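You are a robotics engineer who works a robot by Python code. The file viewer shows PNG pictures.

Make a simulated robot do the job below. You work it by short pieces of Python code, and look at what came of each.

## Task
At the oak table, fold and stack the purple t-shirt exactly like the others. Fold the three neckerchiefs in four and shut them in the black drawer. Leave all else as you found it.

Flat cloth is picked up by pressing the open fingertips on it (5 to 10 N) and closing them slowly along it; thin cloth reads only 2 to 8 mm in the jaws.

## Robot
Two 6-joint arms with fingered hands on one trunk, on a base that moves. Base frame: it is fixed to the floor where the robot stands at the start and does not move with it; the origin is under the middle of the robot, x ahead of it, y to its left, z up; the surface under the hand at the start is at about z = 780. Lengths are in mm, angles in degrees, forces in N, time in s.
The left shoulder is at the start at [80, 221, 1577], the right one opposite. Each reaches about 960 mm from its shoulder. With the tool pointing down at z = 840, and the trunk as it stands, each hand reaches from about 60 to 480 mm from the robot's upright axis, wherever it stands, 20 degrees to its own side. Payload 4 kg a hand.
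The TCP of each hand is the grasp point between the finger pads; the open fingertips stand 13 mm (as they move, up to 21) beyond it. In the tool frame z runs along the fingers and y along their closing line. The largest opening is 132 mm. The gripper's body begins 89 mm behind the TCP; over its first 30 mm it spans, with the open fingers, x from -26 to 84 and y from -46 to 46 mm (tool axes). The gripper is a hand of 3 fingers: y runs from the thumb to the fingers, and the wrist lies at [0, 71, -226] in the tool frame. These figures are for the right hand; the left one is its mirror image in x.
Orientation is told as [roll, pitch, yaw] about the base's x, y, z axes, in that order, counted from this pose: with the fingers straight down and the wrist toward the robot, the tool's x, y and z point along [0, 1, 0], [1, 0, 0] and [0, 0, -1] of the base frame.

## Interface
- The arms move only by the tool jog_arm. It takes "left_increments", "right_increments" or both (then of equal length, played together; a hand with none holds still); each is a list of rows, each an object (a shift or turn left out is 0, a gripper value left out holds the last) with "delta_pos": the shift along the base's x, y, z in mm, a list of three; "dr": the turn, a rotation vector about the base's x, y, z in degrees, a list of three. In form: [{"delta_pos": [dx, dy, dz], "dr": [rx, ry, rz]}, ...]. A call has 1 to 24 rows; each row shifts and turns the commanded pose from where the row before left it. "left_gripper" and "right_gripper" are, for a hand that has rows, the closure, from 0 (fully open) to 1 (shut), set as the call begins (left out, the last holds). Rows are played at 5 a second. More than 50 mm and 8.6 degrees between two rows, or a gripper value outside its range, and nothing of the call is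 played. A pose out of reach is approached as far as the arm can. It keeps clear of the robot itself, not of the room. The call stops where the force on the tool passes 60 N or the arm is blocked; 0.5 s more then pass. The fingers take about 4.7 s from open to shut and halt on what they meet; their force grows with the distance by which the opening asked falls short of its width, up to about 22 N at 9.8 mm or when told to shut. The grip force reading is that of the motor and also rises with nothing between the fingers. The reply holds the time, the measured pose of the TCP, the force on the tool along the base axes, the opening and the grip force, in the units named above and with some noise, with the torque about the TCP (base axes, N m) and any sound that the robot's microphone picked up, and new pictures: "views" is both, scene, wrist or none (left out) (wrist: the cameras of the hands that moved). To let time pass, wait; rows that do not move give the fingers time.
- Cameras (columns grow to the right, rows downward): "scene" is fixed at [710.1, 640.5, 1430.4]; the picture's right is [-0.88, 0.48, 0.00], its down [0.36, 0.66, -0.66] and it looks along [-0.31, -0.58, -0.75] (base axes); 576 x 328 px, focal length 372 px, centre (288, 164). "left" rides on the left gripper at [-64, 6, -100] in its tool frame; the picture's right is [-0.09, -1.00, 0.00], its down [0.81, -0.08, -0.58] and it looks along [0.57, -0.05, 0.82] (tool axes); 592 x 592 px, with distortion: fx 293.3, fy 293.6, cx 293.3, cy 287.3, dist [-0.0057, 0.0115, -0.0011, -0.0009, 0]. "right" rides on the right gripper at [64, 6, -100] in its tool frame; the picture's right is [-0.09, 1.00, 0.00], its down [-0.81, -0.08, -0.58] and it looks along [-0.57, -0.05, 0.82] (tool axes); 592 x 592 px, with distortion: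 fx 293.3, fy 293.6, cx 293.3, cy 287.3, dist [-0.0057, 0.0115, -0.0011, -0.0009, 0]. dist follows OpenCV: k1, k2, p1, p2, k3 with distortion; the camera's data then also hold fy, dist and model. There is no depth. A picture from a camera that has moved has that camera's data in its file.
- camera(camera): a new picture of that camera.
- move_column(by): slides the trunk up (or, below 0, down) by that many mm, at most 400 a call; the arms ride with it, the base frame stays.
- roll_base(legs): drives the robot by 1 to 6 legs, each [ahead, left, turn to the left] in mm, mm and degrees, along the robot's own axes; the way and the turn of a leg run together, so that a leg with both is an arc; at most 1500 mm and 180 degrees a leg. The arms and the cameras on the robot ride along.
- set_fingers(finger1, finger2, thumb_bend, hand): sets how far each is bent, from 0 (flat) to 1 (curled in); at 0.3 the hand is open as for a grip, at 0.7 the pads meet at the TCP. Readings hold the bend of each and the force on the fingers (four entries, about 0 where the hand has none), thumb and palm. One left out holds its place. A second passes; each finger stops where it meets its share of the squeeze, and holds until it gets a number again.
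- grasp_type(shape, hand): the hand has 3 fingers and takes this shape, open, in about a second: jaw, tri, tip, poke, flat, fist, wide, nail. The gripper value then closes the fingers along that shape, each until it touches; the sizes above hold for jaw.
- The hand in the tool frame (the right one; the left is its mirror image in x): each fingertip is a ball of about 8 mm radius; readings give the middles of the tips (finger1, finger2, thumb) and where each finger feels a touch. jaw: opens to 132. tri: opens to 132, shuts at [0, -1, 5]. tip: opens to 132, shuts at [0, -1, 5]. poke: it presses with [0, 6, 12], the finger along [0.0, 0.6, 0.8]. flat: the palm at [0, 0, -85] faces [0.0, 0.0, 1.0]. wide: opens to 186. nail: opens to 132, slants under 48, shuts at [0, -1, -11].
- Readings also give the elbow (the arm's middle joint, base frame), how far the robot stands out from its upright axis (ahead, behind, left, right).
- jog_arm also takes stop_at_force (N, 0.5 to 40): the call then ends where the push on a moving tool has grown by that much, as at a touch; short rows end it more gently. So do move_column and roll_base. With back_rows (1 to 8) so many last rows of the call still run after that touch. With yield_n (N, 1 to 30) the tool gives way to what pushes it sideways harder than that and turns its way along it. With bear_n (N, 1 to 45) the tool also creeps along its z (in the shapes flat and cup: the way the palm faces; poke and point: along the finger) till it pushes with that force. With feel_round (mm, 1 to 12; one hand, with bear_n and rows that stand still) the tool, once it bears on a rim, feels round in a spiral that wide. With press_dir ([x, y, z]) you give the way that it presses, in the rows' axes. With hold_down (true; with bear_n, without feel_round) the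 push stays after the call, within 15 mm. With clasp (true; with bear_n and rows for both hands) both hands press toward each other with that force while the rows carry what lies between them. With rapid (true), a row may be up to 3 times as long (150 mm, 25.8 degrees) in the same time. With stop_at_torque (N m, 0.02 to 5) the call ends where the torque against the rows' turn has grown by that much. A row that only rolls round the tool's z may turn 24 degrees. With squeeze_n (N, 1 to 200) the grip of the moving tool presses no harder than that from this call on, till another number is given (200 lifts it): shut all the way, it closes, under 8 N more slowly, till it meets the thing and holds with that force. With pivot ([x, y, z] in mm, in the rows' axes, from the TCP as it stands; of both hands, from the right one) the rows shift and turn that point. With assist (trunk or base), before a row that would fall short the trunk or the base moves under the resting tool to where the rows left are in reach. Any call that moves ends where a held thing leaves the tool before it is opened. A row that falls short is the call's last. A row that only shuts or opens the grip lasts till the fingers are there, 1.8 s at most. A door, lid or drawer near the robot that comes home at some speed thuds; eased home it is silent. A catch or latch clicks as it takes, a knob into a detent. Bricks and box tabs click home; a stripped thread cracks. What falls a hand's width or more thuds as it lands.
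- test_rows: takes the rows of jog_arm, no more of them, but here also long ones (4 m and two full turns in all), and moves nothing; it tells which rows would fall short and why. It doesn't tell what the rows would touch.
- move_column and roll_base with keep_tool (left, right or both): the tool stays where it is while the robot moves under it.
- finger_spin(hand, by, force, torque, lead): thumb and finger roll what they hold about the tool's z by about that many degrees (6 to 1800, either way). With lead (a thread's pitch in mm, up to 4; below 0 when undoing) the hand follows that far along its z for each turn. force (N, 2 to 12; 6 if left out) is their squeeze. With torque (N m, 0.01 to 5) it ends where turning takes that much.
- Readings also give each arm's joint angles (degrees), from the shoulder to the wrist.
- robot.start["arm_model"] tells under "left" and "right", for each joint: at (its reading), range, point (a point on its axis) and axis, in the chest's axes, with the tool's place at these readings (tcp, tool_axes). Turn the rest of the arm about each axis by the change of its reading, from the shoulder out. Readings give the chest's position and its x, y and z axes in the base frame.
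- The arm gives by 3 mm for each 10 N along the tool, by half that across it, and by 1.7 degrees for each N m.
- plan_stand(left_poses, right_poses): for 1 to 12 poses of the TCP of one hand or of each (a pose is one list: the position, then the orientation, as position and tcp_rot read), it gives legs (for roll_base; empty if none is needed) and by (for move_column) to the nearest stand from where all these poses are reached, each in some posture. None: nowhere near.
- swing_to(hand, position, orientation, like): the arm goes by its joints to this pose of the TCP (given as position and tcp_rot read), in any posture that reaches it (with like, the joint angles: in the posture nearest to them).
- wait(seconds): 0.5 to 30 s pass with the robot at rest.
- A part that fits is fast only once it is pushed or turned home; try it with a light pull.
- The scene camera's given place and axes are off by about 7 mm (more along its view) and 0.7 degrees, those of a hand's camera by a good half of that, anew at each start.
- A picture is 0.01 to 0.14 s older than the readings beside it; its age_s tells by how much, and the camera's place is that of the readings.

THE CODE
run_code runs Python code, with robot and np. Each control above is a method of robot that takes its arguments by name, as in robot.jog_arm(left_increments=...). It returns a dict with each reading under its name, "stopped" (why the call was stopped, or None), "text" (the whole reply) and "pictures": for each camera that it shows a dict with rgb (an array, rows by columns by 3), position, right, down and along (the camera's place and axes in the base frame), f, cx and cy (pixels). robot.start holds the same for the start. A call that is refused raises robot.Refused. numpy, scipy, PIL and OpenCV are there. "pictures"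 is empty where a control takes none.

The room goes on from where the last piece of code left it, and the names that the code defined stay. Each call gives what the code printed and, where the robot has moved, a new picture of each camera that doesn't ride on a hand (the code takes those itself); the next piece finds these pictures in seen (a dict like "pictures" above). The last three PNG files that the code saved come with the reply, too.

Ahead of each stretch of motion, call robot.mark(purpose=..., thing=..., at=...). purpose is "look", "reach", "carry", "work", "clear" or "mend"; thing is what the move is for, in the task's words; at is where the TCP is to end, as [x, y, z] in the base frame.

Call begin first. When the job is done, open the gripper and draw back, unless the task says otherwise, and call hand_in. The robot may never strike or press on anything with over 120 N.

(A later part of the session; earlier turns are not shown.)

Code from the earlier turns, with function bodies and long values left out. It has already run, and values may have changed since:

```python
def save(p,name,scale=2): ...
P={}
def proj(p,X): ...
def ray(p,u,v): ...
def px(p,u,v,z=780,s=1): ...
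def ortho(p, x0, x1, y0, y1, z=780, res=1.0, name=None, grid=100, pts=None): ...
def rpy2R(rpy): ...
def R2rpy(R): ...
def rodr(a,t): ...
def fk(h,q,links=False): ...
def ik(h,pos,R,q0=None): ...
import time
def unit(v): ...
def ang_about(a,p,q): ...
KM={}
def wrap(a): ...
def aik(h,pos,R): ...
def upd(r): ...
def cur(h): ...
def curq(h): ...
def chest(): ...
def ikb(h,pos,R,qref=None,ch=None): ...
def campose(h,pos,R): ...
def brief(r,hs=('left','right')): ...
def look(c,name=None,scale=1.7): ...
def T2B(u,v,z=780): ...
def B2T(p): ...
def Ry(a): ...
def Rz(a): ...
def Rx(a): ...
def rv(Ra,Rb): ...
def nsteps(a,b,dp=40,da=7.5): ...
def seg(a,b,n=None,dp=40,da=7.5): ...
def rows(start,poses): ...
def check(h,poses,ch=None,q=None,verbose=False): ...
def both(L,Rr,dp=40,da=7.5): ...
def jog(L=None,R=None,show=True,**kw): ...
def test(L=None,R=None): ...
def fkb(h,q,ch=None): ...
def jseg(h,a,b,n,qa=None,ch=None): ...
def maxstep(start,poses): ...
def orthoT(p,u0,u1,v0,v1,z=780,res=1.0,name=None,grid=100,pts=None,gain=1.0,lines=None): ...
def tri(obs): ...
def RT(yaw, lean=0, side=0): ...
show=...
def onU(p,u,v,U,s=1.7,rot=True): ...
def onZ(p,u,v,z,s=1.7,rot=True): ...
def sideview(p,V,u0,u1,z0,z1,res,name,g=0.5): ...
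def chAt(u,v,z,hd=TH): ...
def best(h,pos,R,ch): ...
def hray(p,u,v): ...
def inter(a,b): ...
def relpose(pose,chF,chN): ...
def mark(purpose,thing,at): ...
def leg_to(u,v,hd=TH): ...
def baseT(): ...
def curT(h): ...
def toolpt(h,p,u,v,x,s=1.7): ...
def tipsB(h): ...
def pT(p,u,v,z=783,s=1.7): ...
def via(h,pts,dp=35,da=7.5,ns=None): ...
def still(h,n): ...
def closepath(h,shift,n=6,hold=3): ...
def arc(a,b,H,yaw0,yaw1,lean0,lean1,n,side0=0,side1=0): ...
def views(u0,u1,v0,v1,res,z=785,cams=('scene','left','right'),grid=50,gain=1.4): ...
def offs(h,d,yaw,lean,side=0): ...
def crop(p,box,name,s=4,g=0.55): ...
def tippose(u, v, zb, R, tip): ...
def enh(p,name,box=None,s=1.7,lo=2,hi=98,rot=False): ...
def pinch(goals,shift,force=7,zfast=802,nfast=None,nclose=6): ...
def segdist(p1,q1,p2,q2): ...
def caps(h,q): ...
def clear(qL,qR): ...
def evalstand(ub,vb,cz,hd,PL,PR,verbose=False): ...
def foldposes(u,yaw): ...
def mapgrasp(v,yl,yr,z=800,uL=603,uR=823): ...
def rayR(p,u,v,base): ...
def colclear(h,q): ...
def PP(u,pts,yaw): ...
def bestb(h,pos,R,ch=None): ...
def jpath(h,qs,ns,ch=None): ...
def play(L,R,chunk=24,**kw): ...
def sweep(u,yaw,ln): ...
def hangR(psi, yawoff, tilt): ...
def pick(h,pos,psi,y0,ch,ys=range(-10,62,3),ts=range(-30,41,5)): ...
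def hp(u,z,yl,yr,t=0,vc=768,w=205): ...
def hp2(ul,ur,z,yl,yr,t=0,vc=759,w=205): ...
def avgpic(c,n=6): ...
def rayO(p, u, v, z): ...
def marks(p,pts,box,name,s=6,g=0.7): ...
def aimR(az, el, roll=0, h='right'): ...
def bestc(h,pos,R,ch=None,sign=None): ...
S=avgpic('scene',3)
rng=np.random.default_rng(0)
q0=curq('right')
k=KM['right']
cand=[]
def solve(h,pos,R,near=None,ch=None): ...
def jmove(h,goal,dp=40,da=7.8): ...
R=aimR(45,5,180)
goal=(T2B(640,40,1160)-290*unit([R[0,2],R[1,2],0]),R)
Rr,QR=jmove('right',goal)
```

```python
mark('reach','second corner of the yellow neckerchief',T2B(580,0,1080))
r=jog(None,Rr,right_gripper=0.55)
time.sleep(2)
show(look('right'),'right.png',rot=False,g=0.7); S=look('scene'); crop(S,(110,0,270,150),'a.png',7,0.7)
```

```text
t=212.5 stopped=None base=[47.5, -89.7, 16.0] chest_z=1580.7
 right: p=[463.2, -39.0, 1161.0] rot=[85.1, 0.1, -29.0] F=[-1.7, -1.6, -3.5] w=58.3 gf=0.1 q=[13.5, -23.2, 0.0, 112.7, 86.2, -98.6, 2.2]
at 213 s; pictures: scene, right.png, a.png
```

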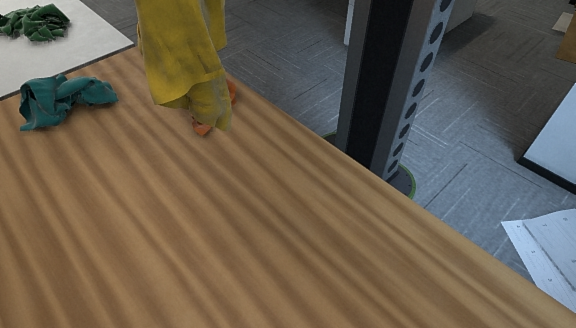

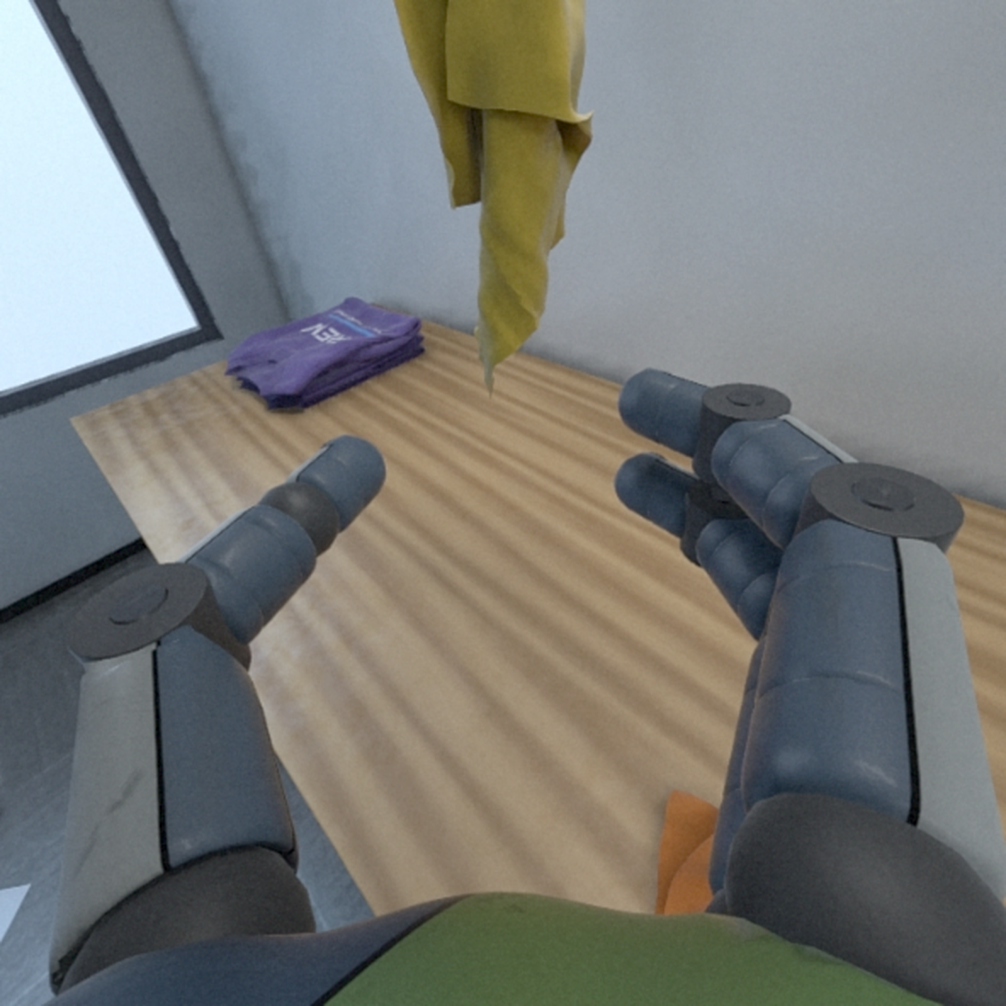

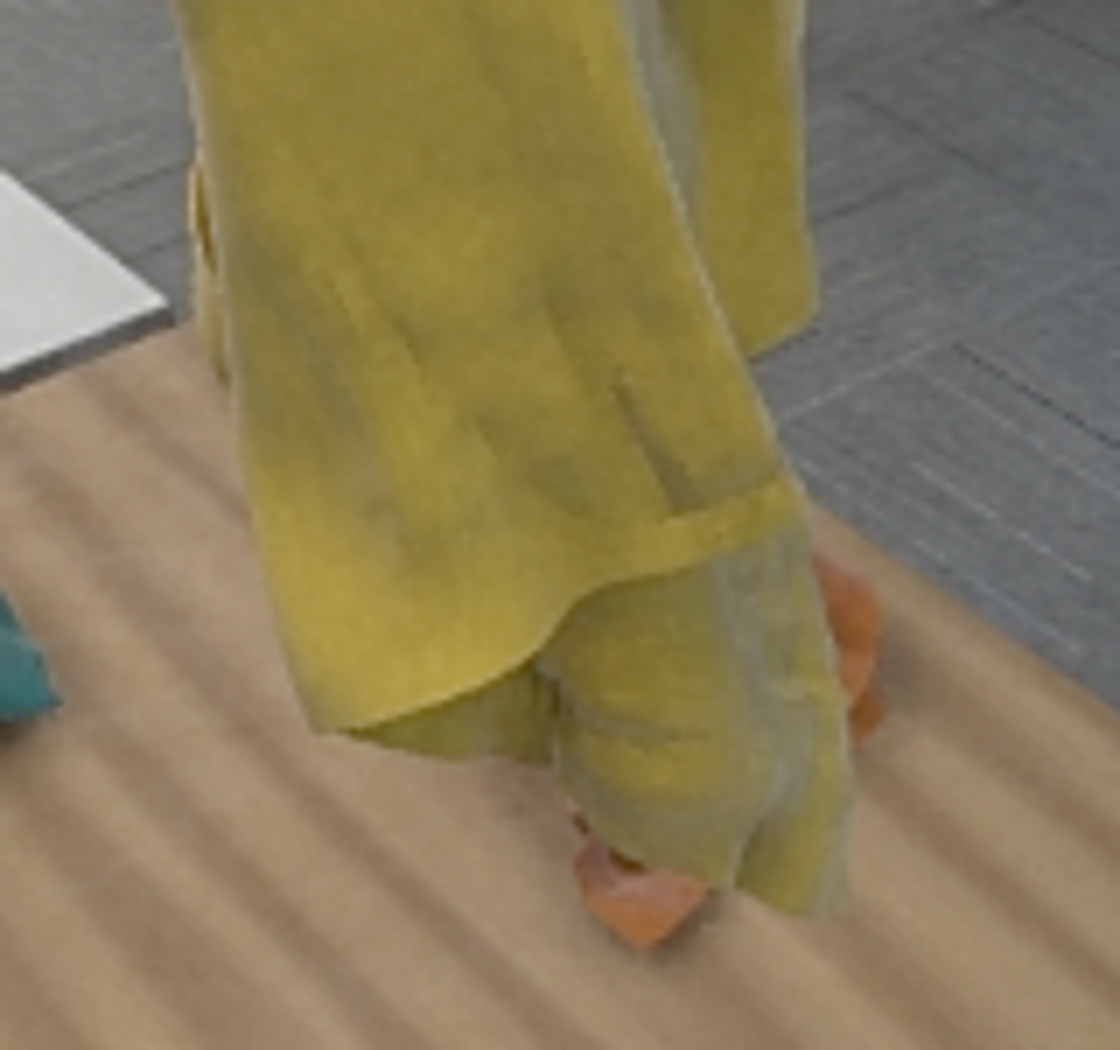

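```python
p=P['right']; S=P['scene']
def sc(x,y,x0=110,y0=0,s=7): return (S,x0+(x+.5)/s-.5,y0+(y+.5)/s-.5,1)
A=cur('left')[0]
for n,a,b in [('B',(448,100),(812,325)),('C',(491,397),(815,915)),('D',(453,207),(790,490)),('kink',(591,116),(195,160)),('fold',(563,238),(322,730))]:
    X,e=tri([(p,*a,1.7),sc(*b)]); print(n,np.round(B2T(X)),e,round(np.linalg.norm(X-A)))
crop(p,(220,0,370,150),'a.png',7,0.6)
```

```text
B [ 665.  117. 1218.] [np.float64(8.5), np.float64(8.5)] 311
C [ 626.   47. 1021.] [np.float64(3.1), np.float64(3.1)] 501
D [ 641.   84. 1160.] [np.float64(1.2), np.float64(1.2)] 363
kink [ 693.   -2. 1207.] [np.float64(2.3), np.float64(2.3)] 321
fold [ 719.   43. 1125.] [np.float64(2.7), np.float64(2.7)] 403
at 213 s; pictures: a.png
```

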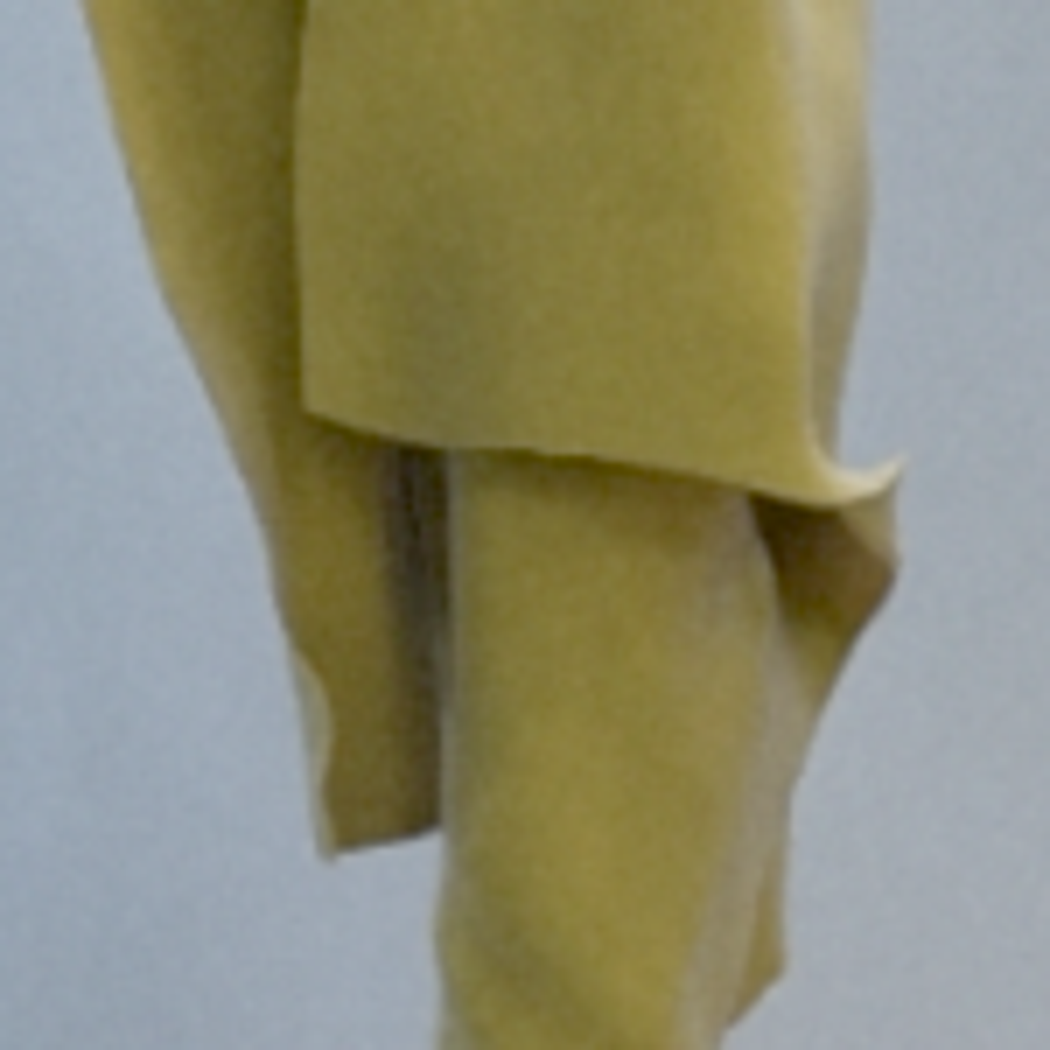

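```python
l=look('left'); crop(l,(0,0,330,260),'a.png',3.5,0.6)
T,R=cur('left')
for dyaw in (30,50,70,90):
    for ln,sd in ((42,0),(55,0),(45,15),(45,-15)):
        print(dyaw,ln,sd,solve('left',T,RT(-150+dyaw,ln,sd)))
```

```text
30 42 0 (array([ -20.02083257,   43.76529642,  124.89913752,  -53.66933457,
       -104.3454737 , -131.96070028]), np.float64(10.654526303185051))
30 55 0 (array([ -21.53177931,   35.3796781 ,  131.05555904,  -54.79147204,
        -92.51243762, -122.66496109]), np.float64(15.94444095654876))
30 45 15 (array([ -24.83030895,   39.4569454 ,  124.78868732,  -62.33731884,
        -92.09939064, -137.99870132]), np.float64(22.21131267593239))
30 45 -15 (array([ -15.07637413,   43.20002604,  128.18989166,  -43.18977213,
       -110.54720716, -119.67667936]), np.float64(4.452792838096514))
50 42 0 (array([ -20.29535128,   47.1090916 ,  120.63897871,  -61.46482598,
       -114.3967766 , -118.32302719]), np.float64(0.603223403269098))
50 55 0 (array([ -21.96843283,   39.31084612,  127.73382486,  -60.88024326,
       -104.48818794, -108.58231635]), np.float64(10.511812061655505))
50 45 15 (array([ -25.41982276,   42.74164577,  120.55618102,  -71.1360044 ,
       -101.66286353, -122.66995285]), np.float64(13.337136469237294))
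50 45 -15 (array([ -14.9965165 ,   46.81057866,  124.27426828,  -48.61126761,
       -122.1235498 , -106.55630279]), np.float64(-7.123549795935887))
70 42 0 (array([ -19.43929153,   50.45437564,  116.51779711,  -65.73081182,
       -125.80476225, -104.97907089]), np.float64(-10.804762250384982))
70 55 0 (array([ -21.19349357,   43.18474881,  124.61051159,  -63.20340033,
       -117.24129038,  -94.99870303]), np.float64(-2.2412903828564055))
70 45 15 (array([ -24.96492422,   46.28650619,  116.51586387,  -76.35767957,
       -112.96361782, -108.55677103]), np.float64(2.0363821755582023))
70 45 -15 (array([ -13.74084631,   50.10642338,  120.4532597 ,  -49.85574513,
       -134.27118518,  -92.50558753]), np.float64(-19.271185181213838))
90 42 0 (array([ -17.66195819,   53.42695077,  112.99104206,  -66.040487  ,
       -137.90362234,  -90.70916984]), np.float64(-22.903622341008514))
90 55 0 (array([ -19.39338773,   46.59276167,  122.02792274,  -61.41793738,
       -130.10591863,  -80.35565153]), np.float64(-15.105918628574642))
90 45 15 (array([ -23.62604328,   49.67189036,  113.11207938,  -78.06503774,
       -125.13047779,  -94.69196563]), np.float64(-10.130477794686286))
90 45 -15 (array([ -11.56439918,   52.75449427,  117.15076732,  -45.26197159,
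       -146.3014475 ,  -75.07416916]), np.float64(-31.301447497699996))
at 213 s; pictures: a.png
```

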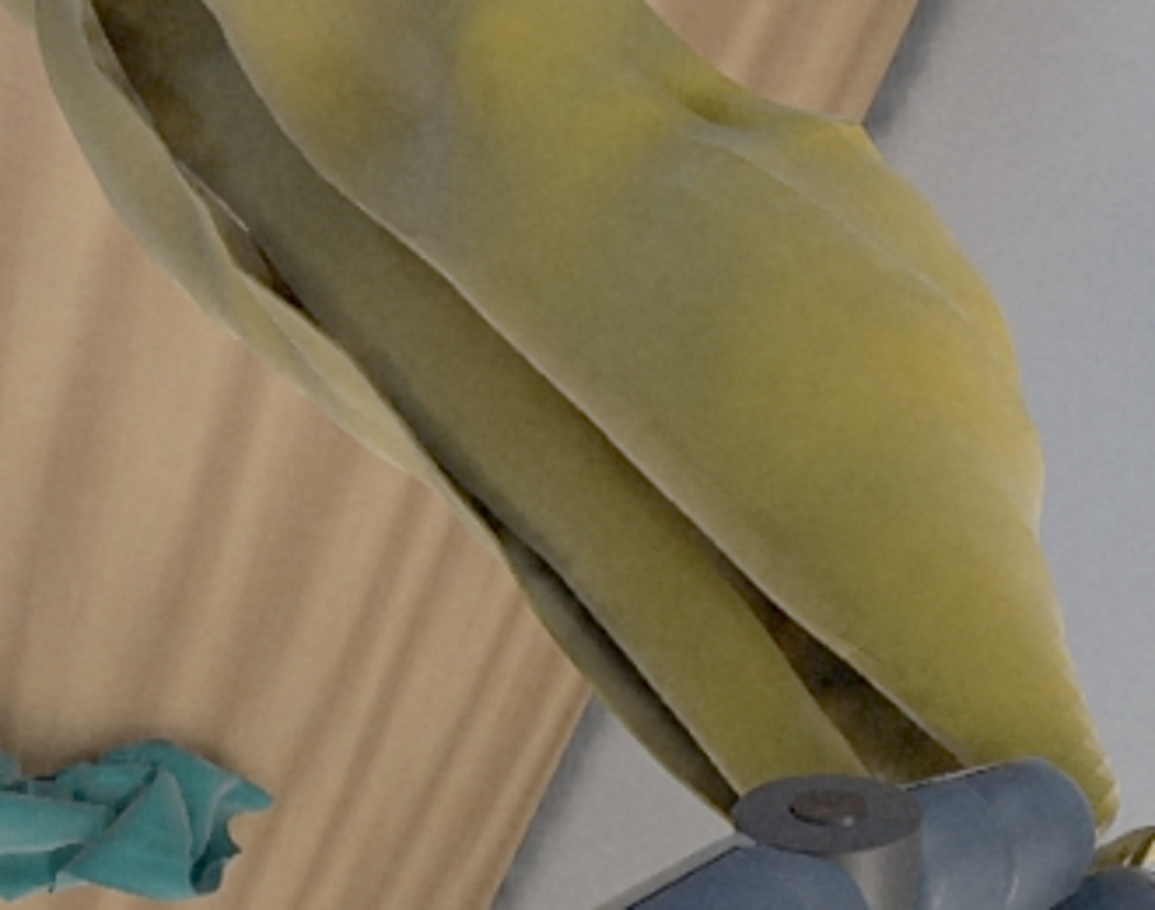

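```python
gL=(cur('left')[0],RT(-95,52,15)); R=aimR(25,3,180); gR=(T2B(645,40,1195)-230*unit([R[0,2],R[1,2],0]),R)
print(solve('left',*gL),solve('right',*gR))
n=12; L=seg(cur('left'),gL,n); Rr=seg(cur('right'),gR,n); print(check('left',L),check('right',Rr))
r=jog(L,Rr); time.sleep(3)
show(look('right'),'right.png',rot=False,g=0.7); S=look('scene'); crop(S,(110,0,270,150),'a.png',6,0.7); show(look('left'),'left.png',rot=False,g=0.7)
```

```text
(array([ -25.78214928,   39.4339958 ,  123.63309565,  -71.23532756,
        -99.40001116, -114.08779124]), np.float64(15.599988843638258)) (array([-32.83466608, -29.12519364, 120.75343557,  83.00141948,
       -32.52004326,   8.74960631]), np.float64(26.24656443451954))
(np.float64(15.6), np.float64(3.6), array([ -26.,   39.,  124.,  -71.,  -99., -114.])) (np.float64(21.1), np.float64(6.1), array([-33., -29., 121.,  83., -33.,   9.]))
t=215.5 stopped=None base=[47.5, -89.7, 16.0] chest_z=1580.7
 left: p=[606.3, 222.2, 1520.6] rot=[51.1, 19.2, -77.1] F=[-0.3, -1.4, -0.8] w=0.0 gf=21.7 q=[-26.3, 39.3, 0.0, 124.3, -72.0, -99.4, -114.5]
 right: p=[435.6, 65.8, 1194.1] rot=[86.7, 0.1, -49.0] F=[-3.8, -1.2, -2.8] w=58.3 gf=0.1 q=[-33.3, -29.5, 0.0, 121.2, 82.8, -32.1, 9.1]
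at 216 s; pictures: scene, right.png, a.png, left.png
```

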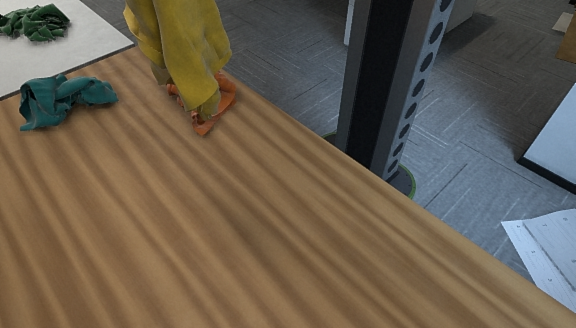

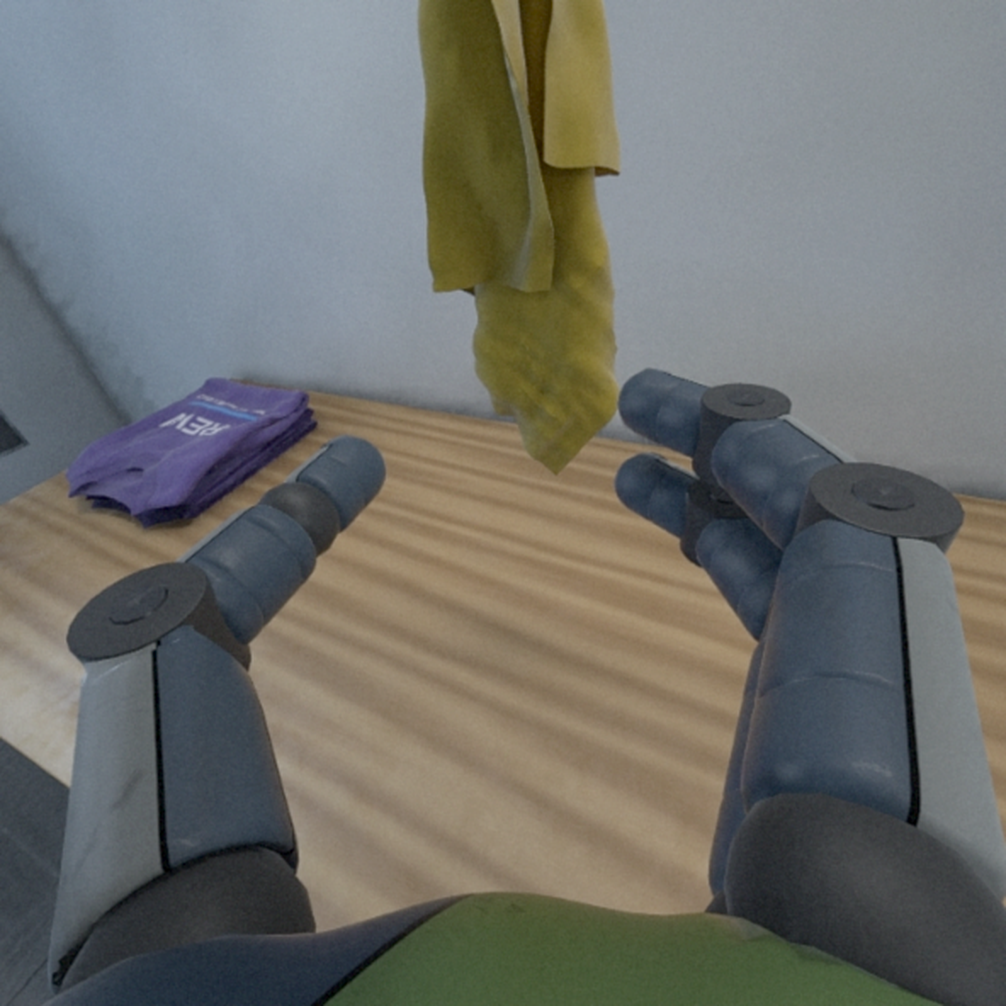

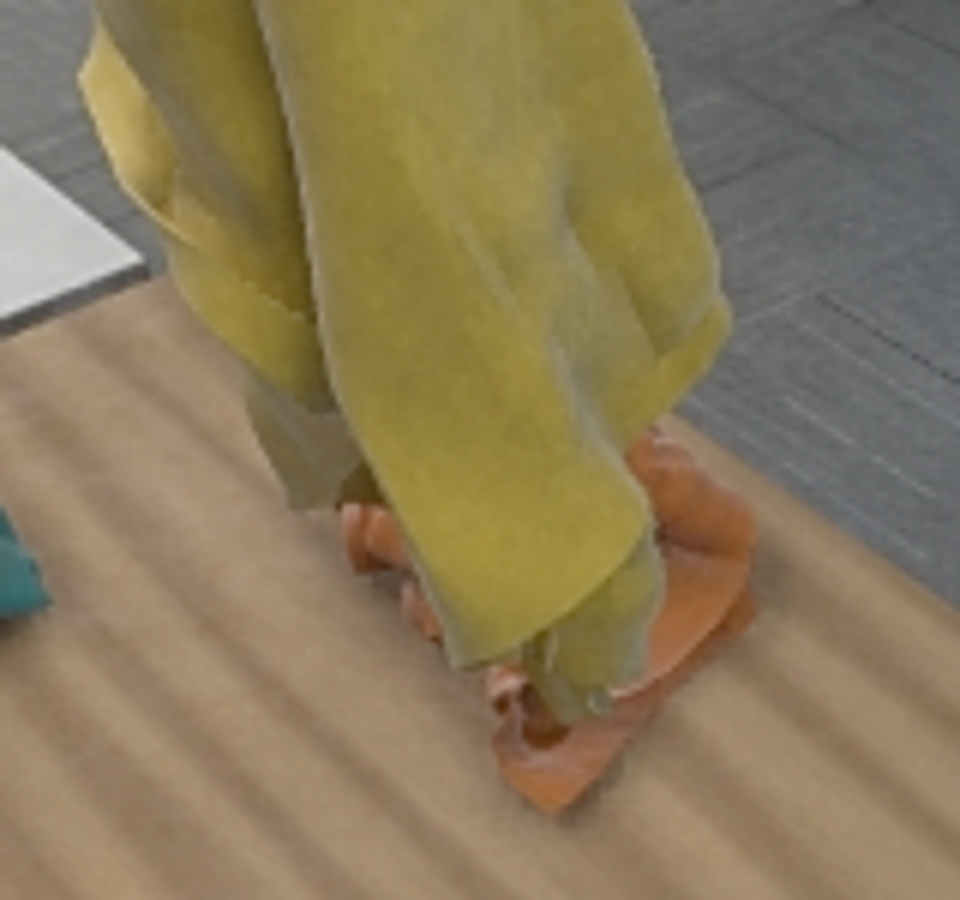

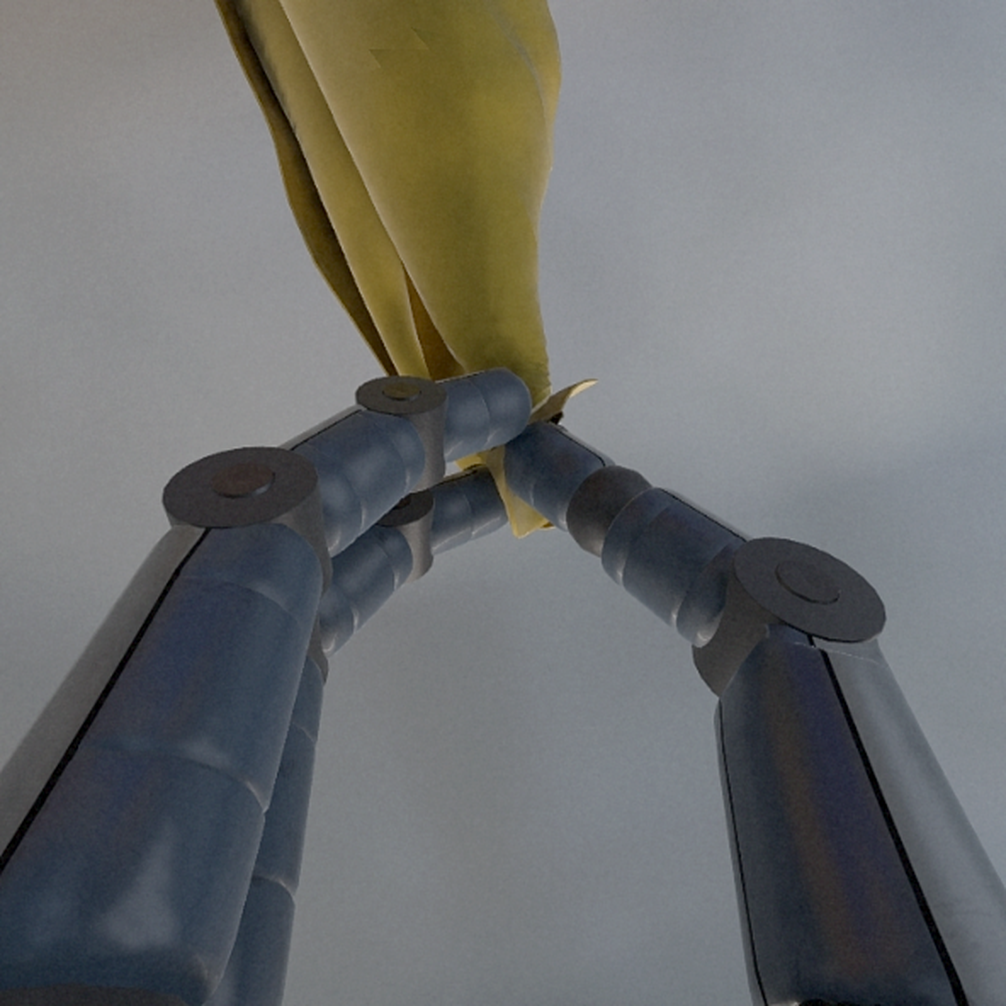

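```python
def ymask(rgb):
    f=rgb.astype(float); return (f[...,0]>f[...,2]*1.45)&(f[...,1]>f[...,2]*1.35)&(f[...,0]<f[...,1]*1.2)
def bottomtip(p,box):
    m=ymask(p['rgb'])[box[1]:box[3],box[0]:box[2]]; ys,xs=np.nonzero(m); k=ys>ys.max()-6; return round(xs[k].mean()+box[0],1),ys.max()+box[1]
for i in range(6):
    r=robot.camera(camera='right'); print(bottomtip(r['pictures']['right'],(270,200,365,290))); time.sleep(0.25)
p=look('right'); S=look('scene'); crop(p,(230,60,380,210),'a.png',7,0.6); crop(S,(170,10,260,110),'b.png',10,0.6)
```

```text
(np.float64(297.2), np.int64(289))
(np.float64(319.0), np.int64(289))
(np.float64(316.0), np.int64(289))
(np.float64(326.0), np.int64(289))
(np.float64(317.0), np.int64(289))
(np.float64(325.7), np.int64(288))
at 216 s; pictures: a.png, b.png
```

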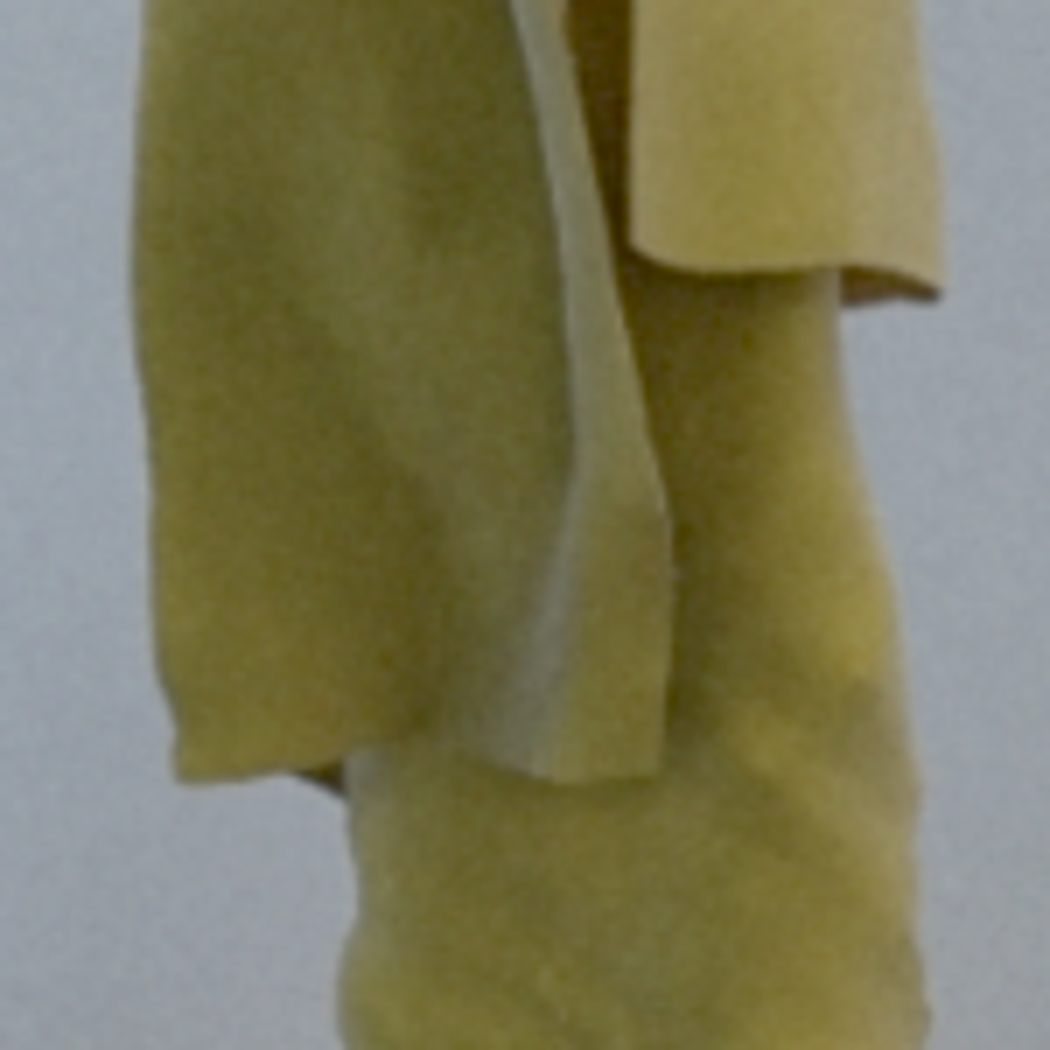

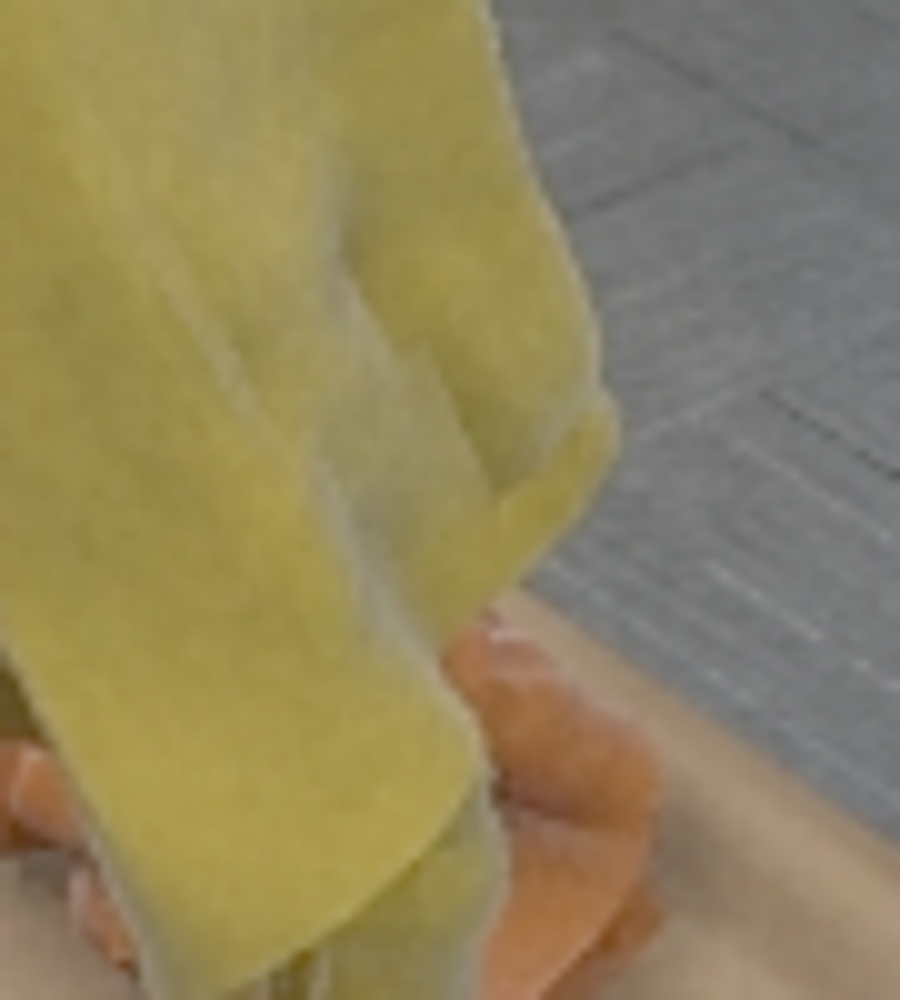

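```python
def cr(p,x,y,x0,y0,s): return (p,x0+(x+.5)/s-.5,y0+(y+.5)/s-.5,1)
for n,a,b in [('bend',(555,782),(615,457)),('mid',(380,745),(440,640)),('fold',(178,780),(482,770))]:
    X,e=tri([cr(p,*a,230,60,7),cr(S,*b,170,10,10)]); print(n,np.round(B2T(X)),e,round(np.linalg.norm(X-cur('left')[0])))
o=cr(p,660,772,230,60,7); d=ray(p,o[1],o[2])
for t in (270,290,310,330): X=p['position']+t*d; print(t,np.round(B2T(X)),round(np.linalg.norm(X-cur('left')[0])),np.round((proj(S,X)+.5-[170,10])*10))
print(B2T(p['position']))
```

```text
bend [ 615.   33. 1160.] [np.float64(24.1), np.float64(24.1)] 362
mid [ 657.   69. 1160.] [np.float64(10.3), np.float64(10.3)] 361
fold [ 665.  104. 1157.] [np.float64(0.3), np.float64(0.3)] 368
270 [ 594.  -12. 1185.] 344 [349.  11.]
290 [ 612.   -6. 1179.] 347 [278. 115.]
310 [6.300e+02 1.000e+00 1.173e+03] 350 [205. 221.]
330 [ 648.    8. 1168.] 355 [130. 331.]
[ 352.65727107 -103.41150399 1264.1       ]
at 216 s; pictures: none, as the robot has not moved
```

```python
pA=p
R=aimR(42,3,180); gR=(T2B(500,-110,1180),R)
Rr=seg(cur('right'),gR,5); print(check('right',Rr))
r=jog(None,Rr)
p=look('right'); show(p,'right.png',rot=False,g=0.6)
uv=proj(p,np.array([pA['position']+t*d for t in (270,300,330,360)])); print(np.round((uv+.5)*1.7))
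```

```text
(np.float64(27.7), np.float64(12.0), array([ -2., -15., 109.,  87., -81.,   6.]))
t=217.6 stopped=None base=[47.5, -89.7, 16.0] chest_z=1580.7
 right: p=[510.7, 31.9, 1180.2] rot=[87.3, -0.4, -32.1] F=[-2.5, -1.6, -2.1] w=58.3 gf=0.0 q=[-1.7, -16.1, 0.0, 109.4, 87.1, -80.5, 5.1]
[[474. 285.]
 [498. 286.]
 [518. 287.]
 [535. 287.]]
at 218 s; pictures: scene, right.png
```

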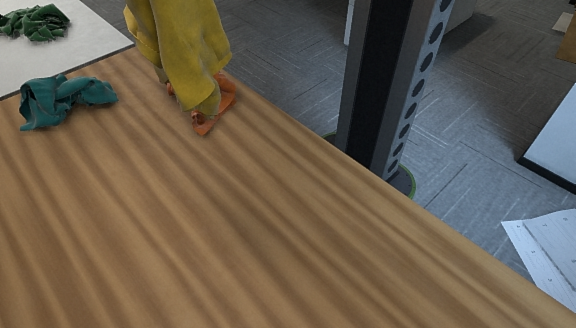

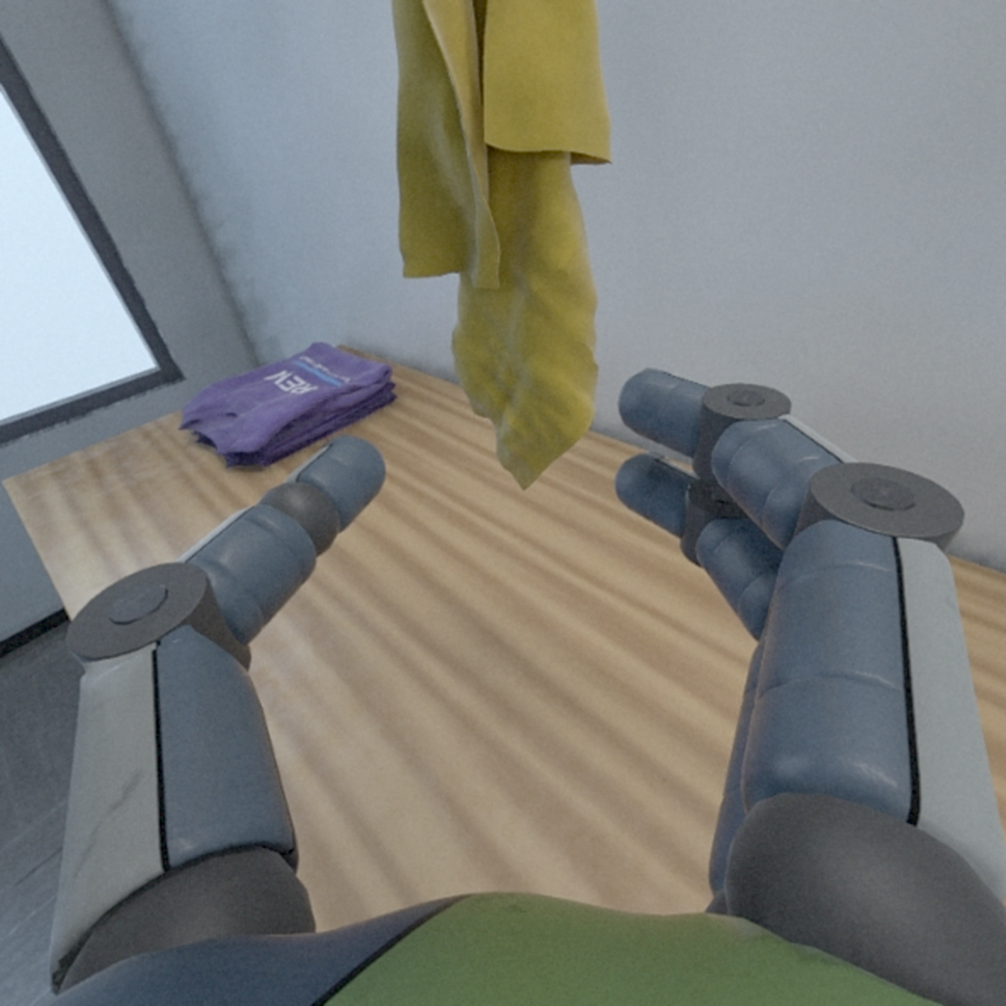

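```python
pB=p
for n,a,b in [('D',(660,772),(498,286)),('bend',(555,782),(476,288)),('fold',(178,780),(404,276)),('B',(632,245),(486,144)),('Bfold',(942,295),(610,162)),('Dup',(668,520),(499,243))]:
    X,e=tri([cr(pA,*a,230,60,7),(pB,*b,1.7)]); print(n,np.round(B2T(X)),e,round(np.linalg.norm(X-cur('left')[0])))
crop(pB,(220,60,370,210),'a.png',7,0.6)
```

```text
D [ 621.   -2. 1176.] [np.float64(0.1), np.float64(0.1)] 349
bend [ 621.   13. 1174.] [np.float64(0.5), np.float64(0.5)] 350
fold [ 625.   77. 1171.] [np.float64(0.2), np.float64(0.2)] 352
B [6.240e+02 1.000e+00 1.235e+03] [np.float64(0.7), np.float64(0.7)] 290
Bfold [ 693.  -20. 1220.] [np.float64(0.5), np.float64(0.5)] 312
Dup [ 623.   -4. 1201.] [np.float64(5.4), np.float64(5.4)] 325
at 218 s; pictures: a.png
```

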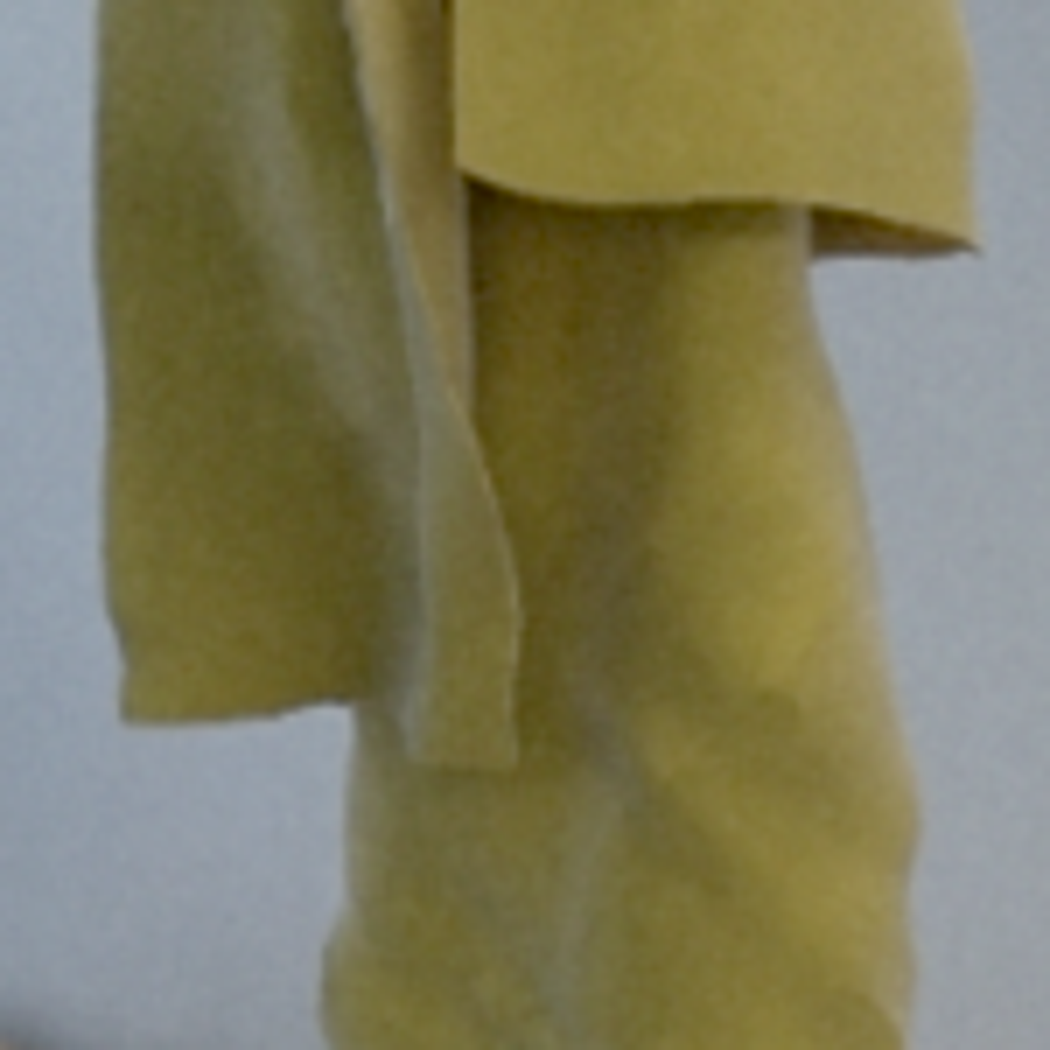

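```python
R=aimR(62,3,180); tg=T2B(621,11,1189); zt=R[:,2]
Rr=via('right',[(tg-70*zt,R),(tg,R)],ns=[5,5]); print(check('right',Rr))
r=jog(None,Rr,right_gripper=0.7)
show(look('right'),'right.png',rot=False,g=0.6)
```

```text
(np.float64(17.8), np.float64(6.3), array([-12.,  17.,  74.,  88., -90.,   3.]))
t=220.5 stopped=None base=[47.5, -89.7, 16.0] chest_z=1580.7
 right: p=[594.0, 183.0, 1189.3] rot=[86.8, 0.4, -11.7] F=[-1.2, -3.6, -3.7] w=39.6 gf=0.2 q=[-12.0, 16.5, 0.0, 75.0, 87.8, -90.5, 3.7]
at 221 s; pictures: scene, right.png
```

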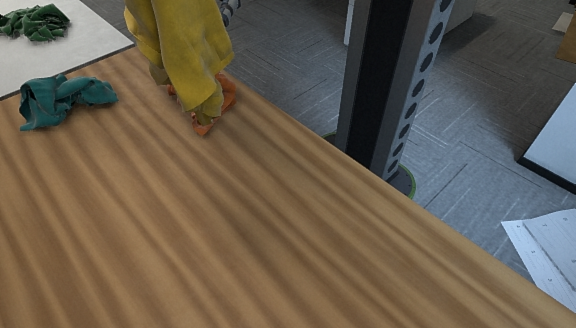

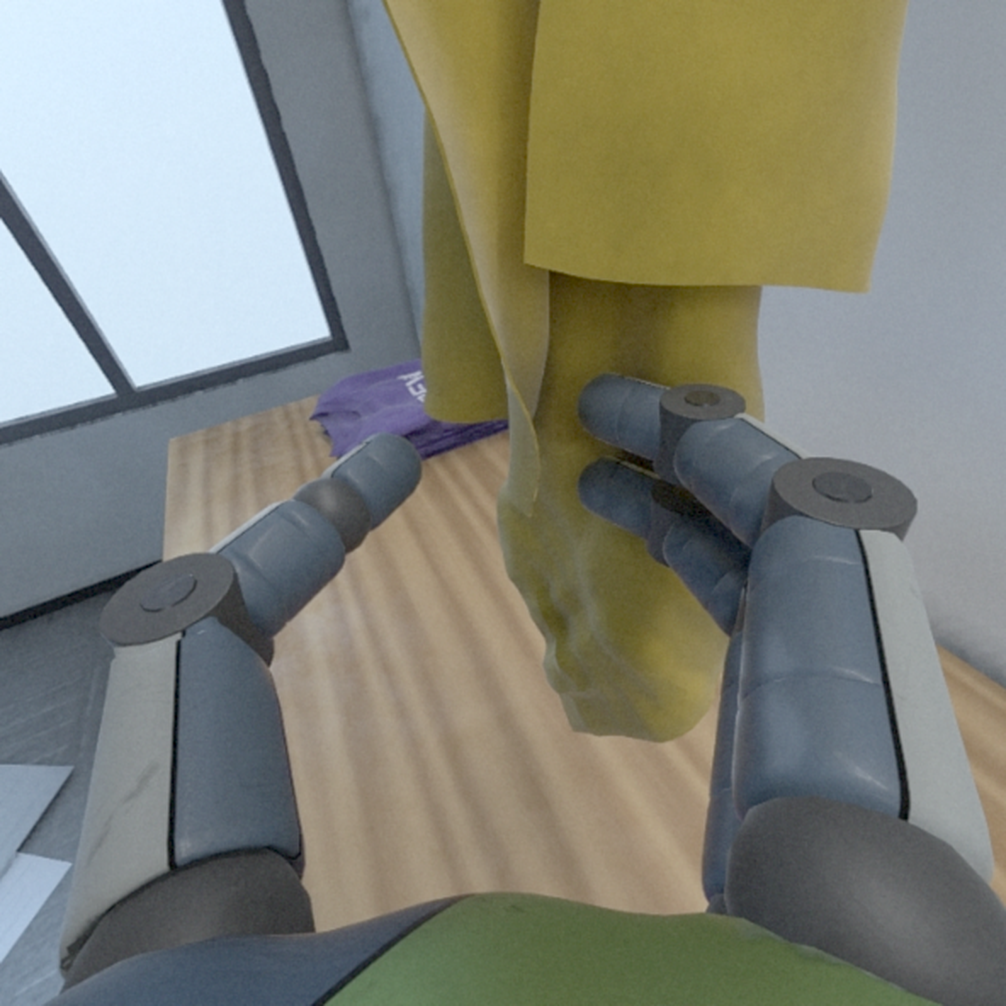

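```python
import inspect
p=look('right'); show(p,'r.png',rot=False)
p=look('scene'); show(p,'s.png',rot=False)
```

```text
at 221 s; pictures: r.png, s.png
```

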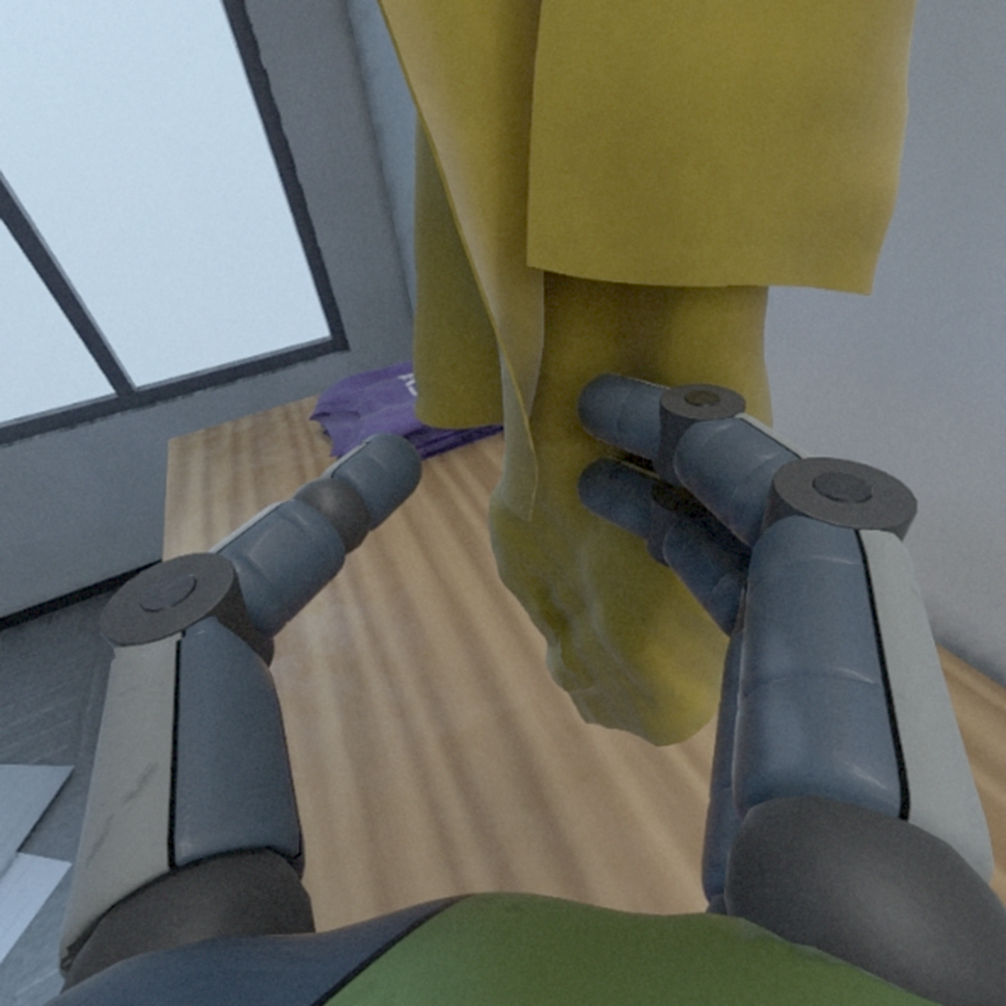

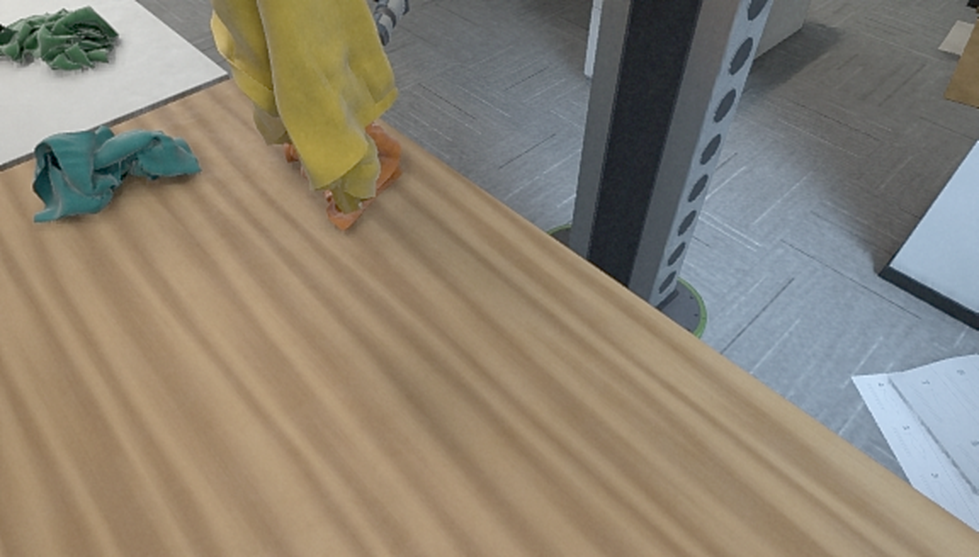

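```python
T,R=cur('right'); g=(T+R[:,2]*6,R)
mark('reach','yellow neckerchief',g[0])
r=jog(None,seg(cur('right'),g,2)+[g]*8,right_gripper=1)
p=look('right'); show(p,'r.png',rot=False)
p=look('left'); show(p,'l.png',rot=False)
```

```text
t=223.4 stopped=None base=[47.5, -89.7, 16.0] chest_z=1580.7
 right: p=[595.2, 188.3, 1188.5] rot=[86.8, 0.4, -11.8] F=[-0.4, -3.5, -3.2] w=0.0 gf=21.5 q=[-12.5, 17.1, 0.0, 74.1, 87.8, -89.9, 3.4]
at 224 s; pictures: scene, r.png, l.png
```

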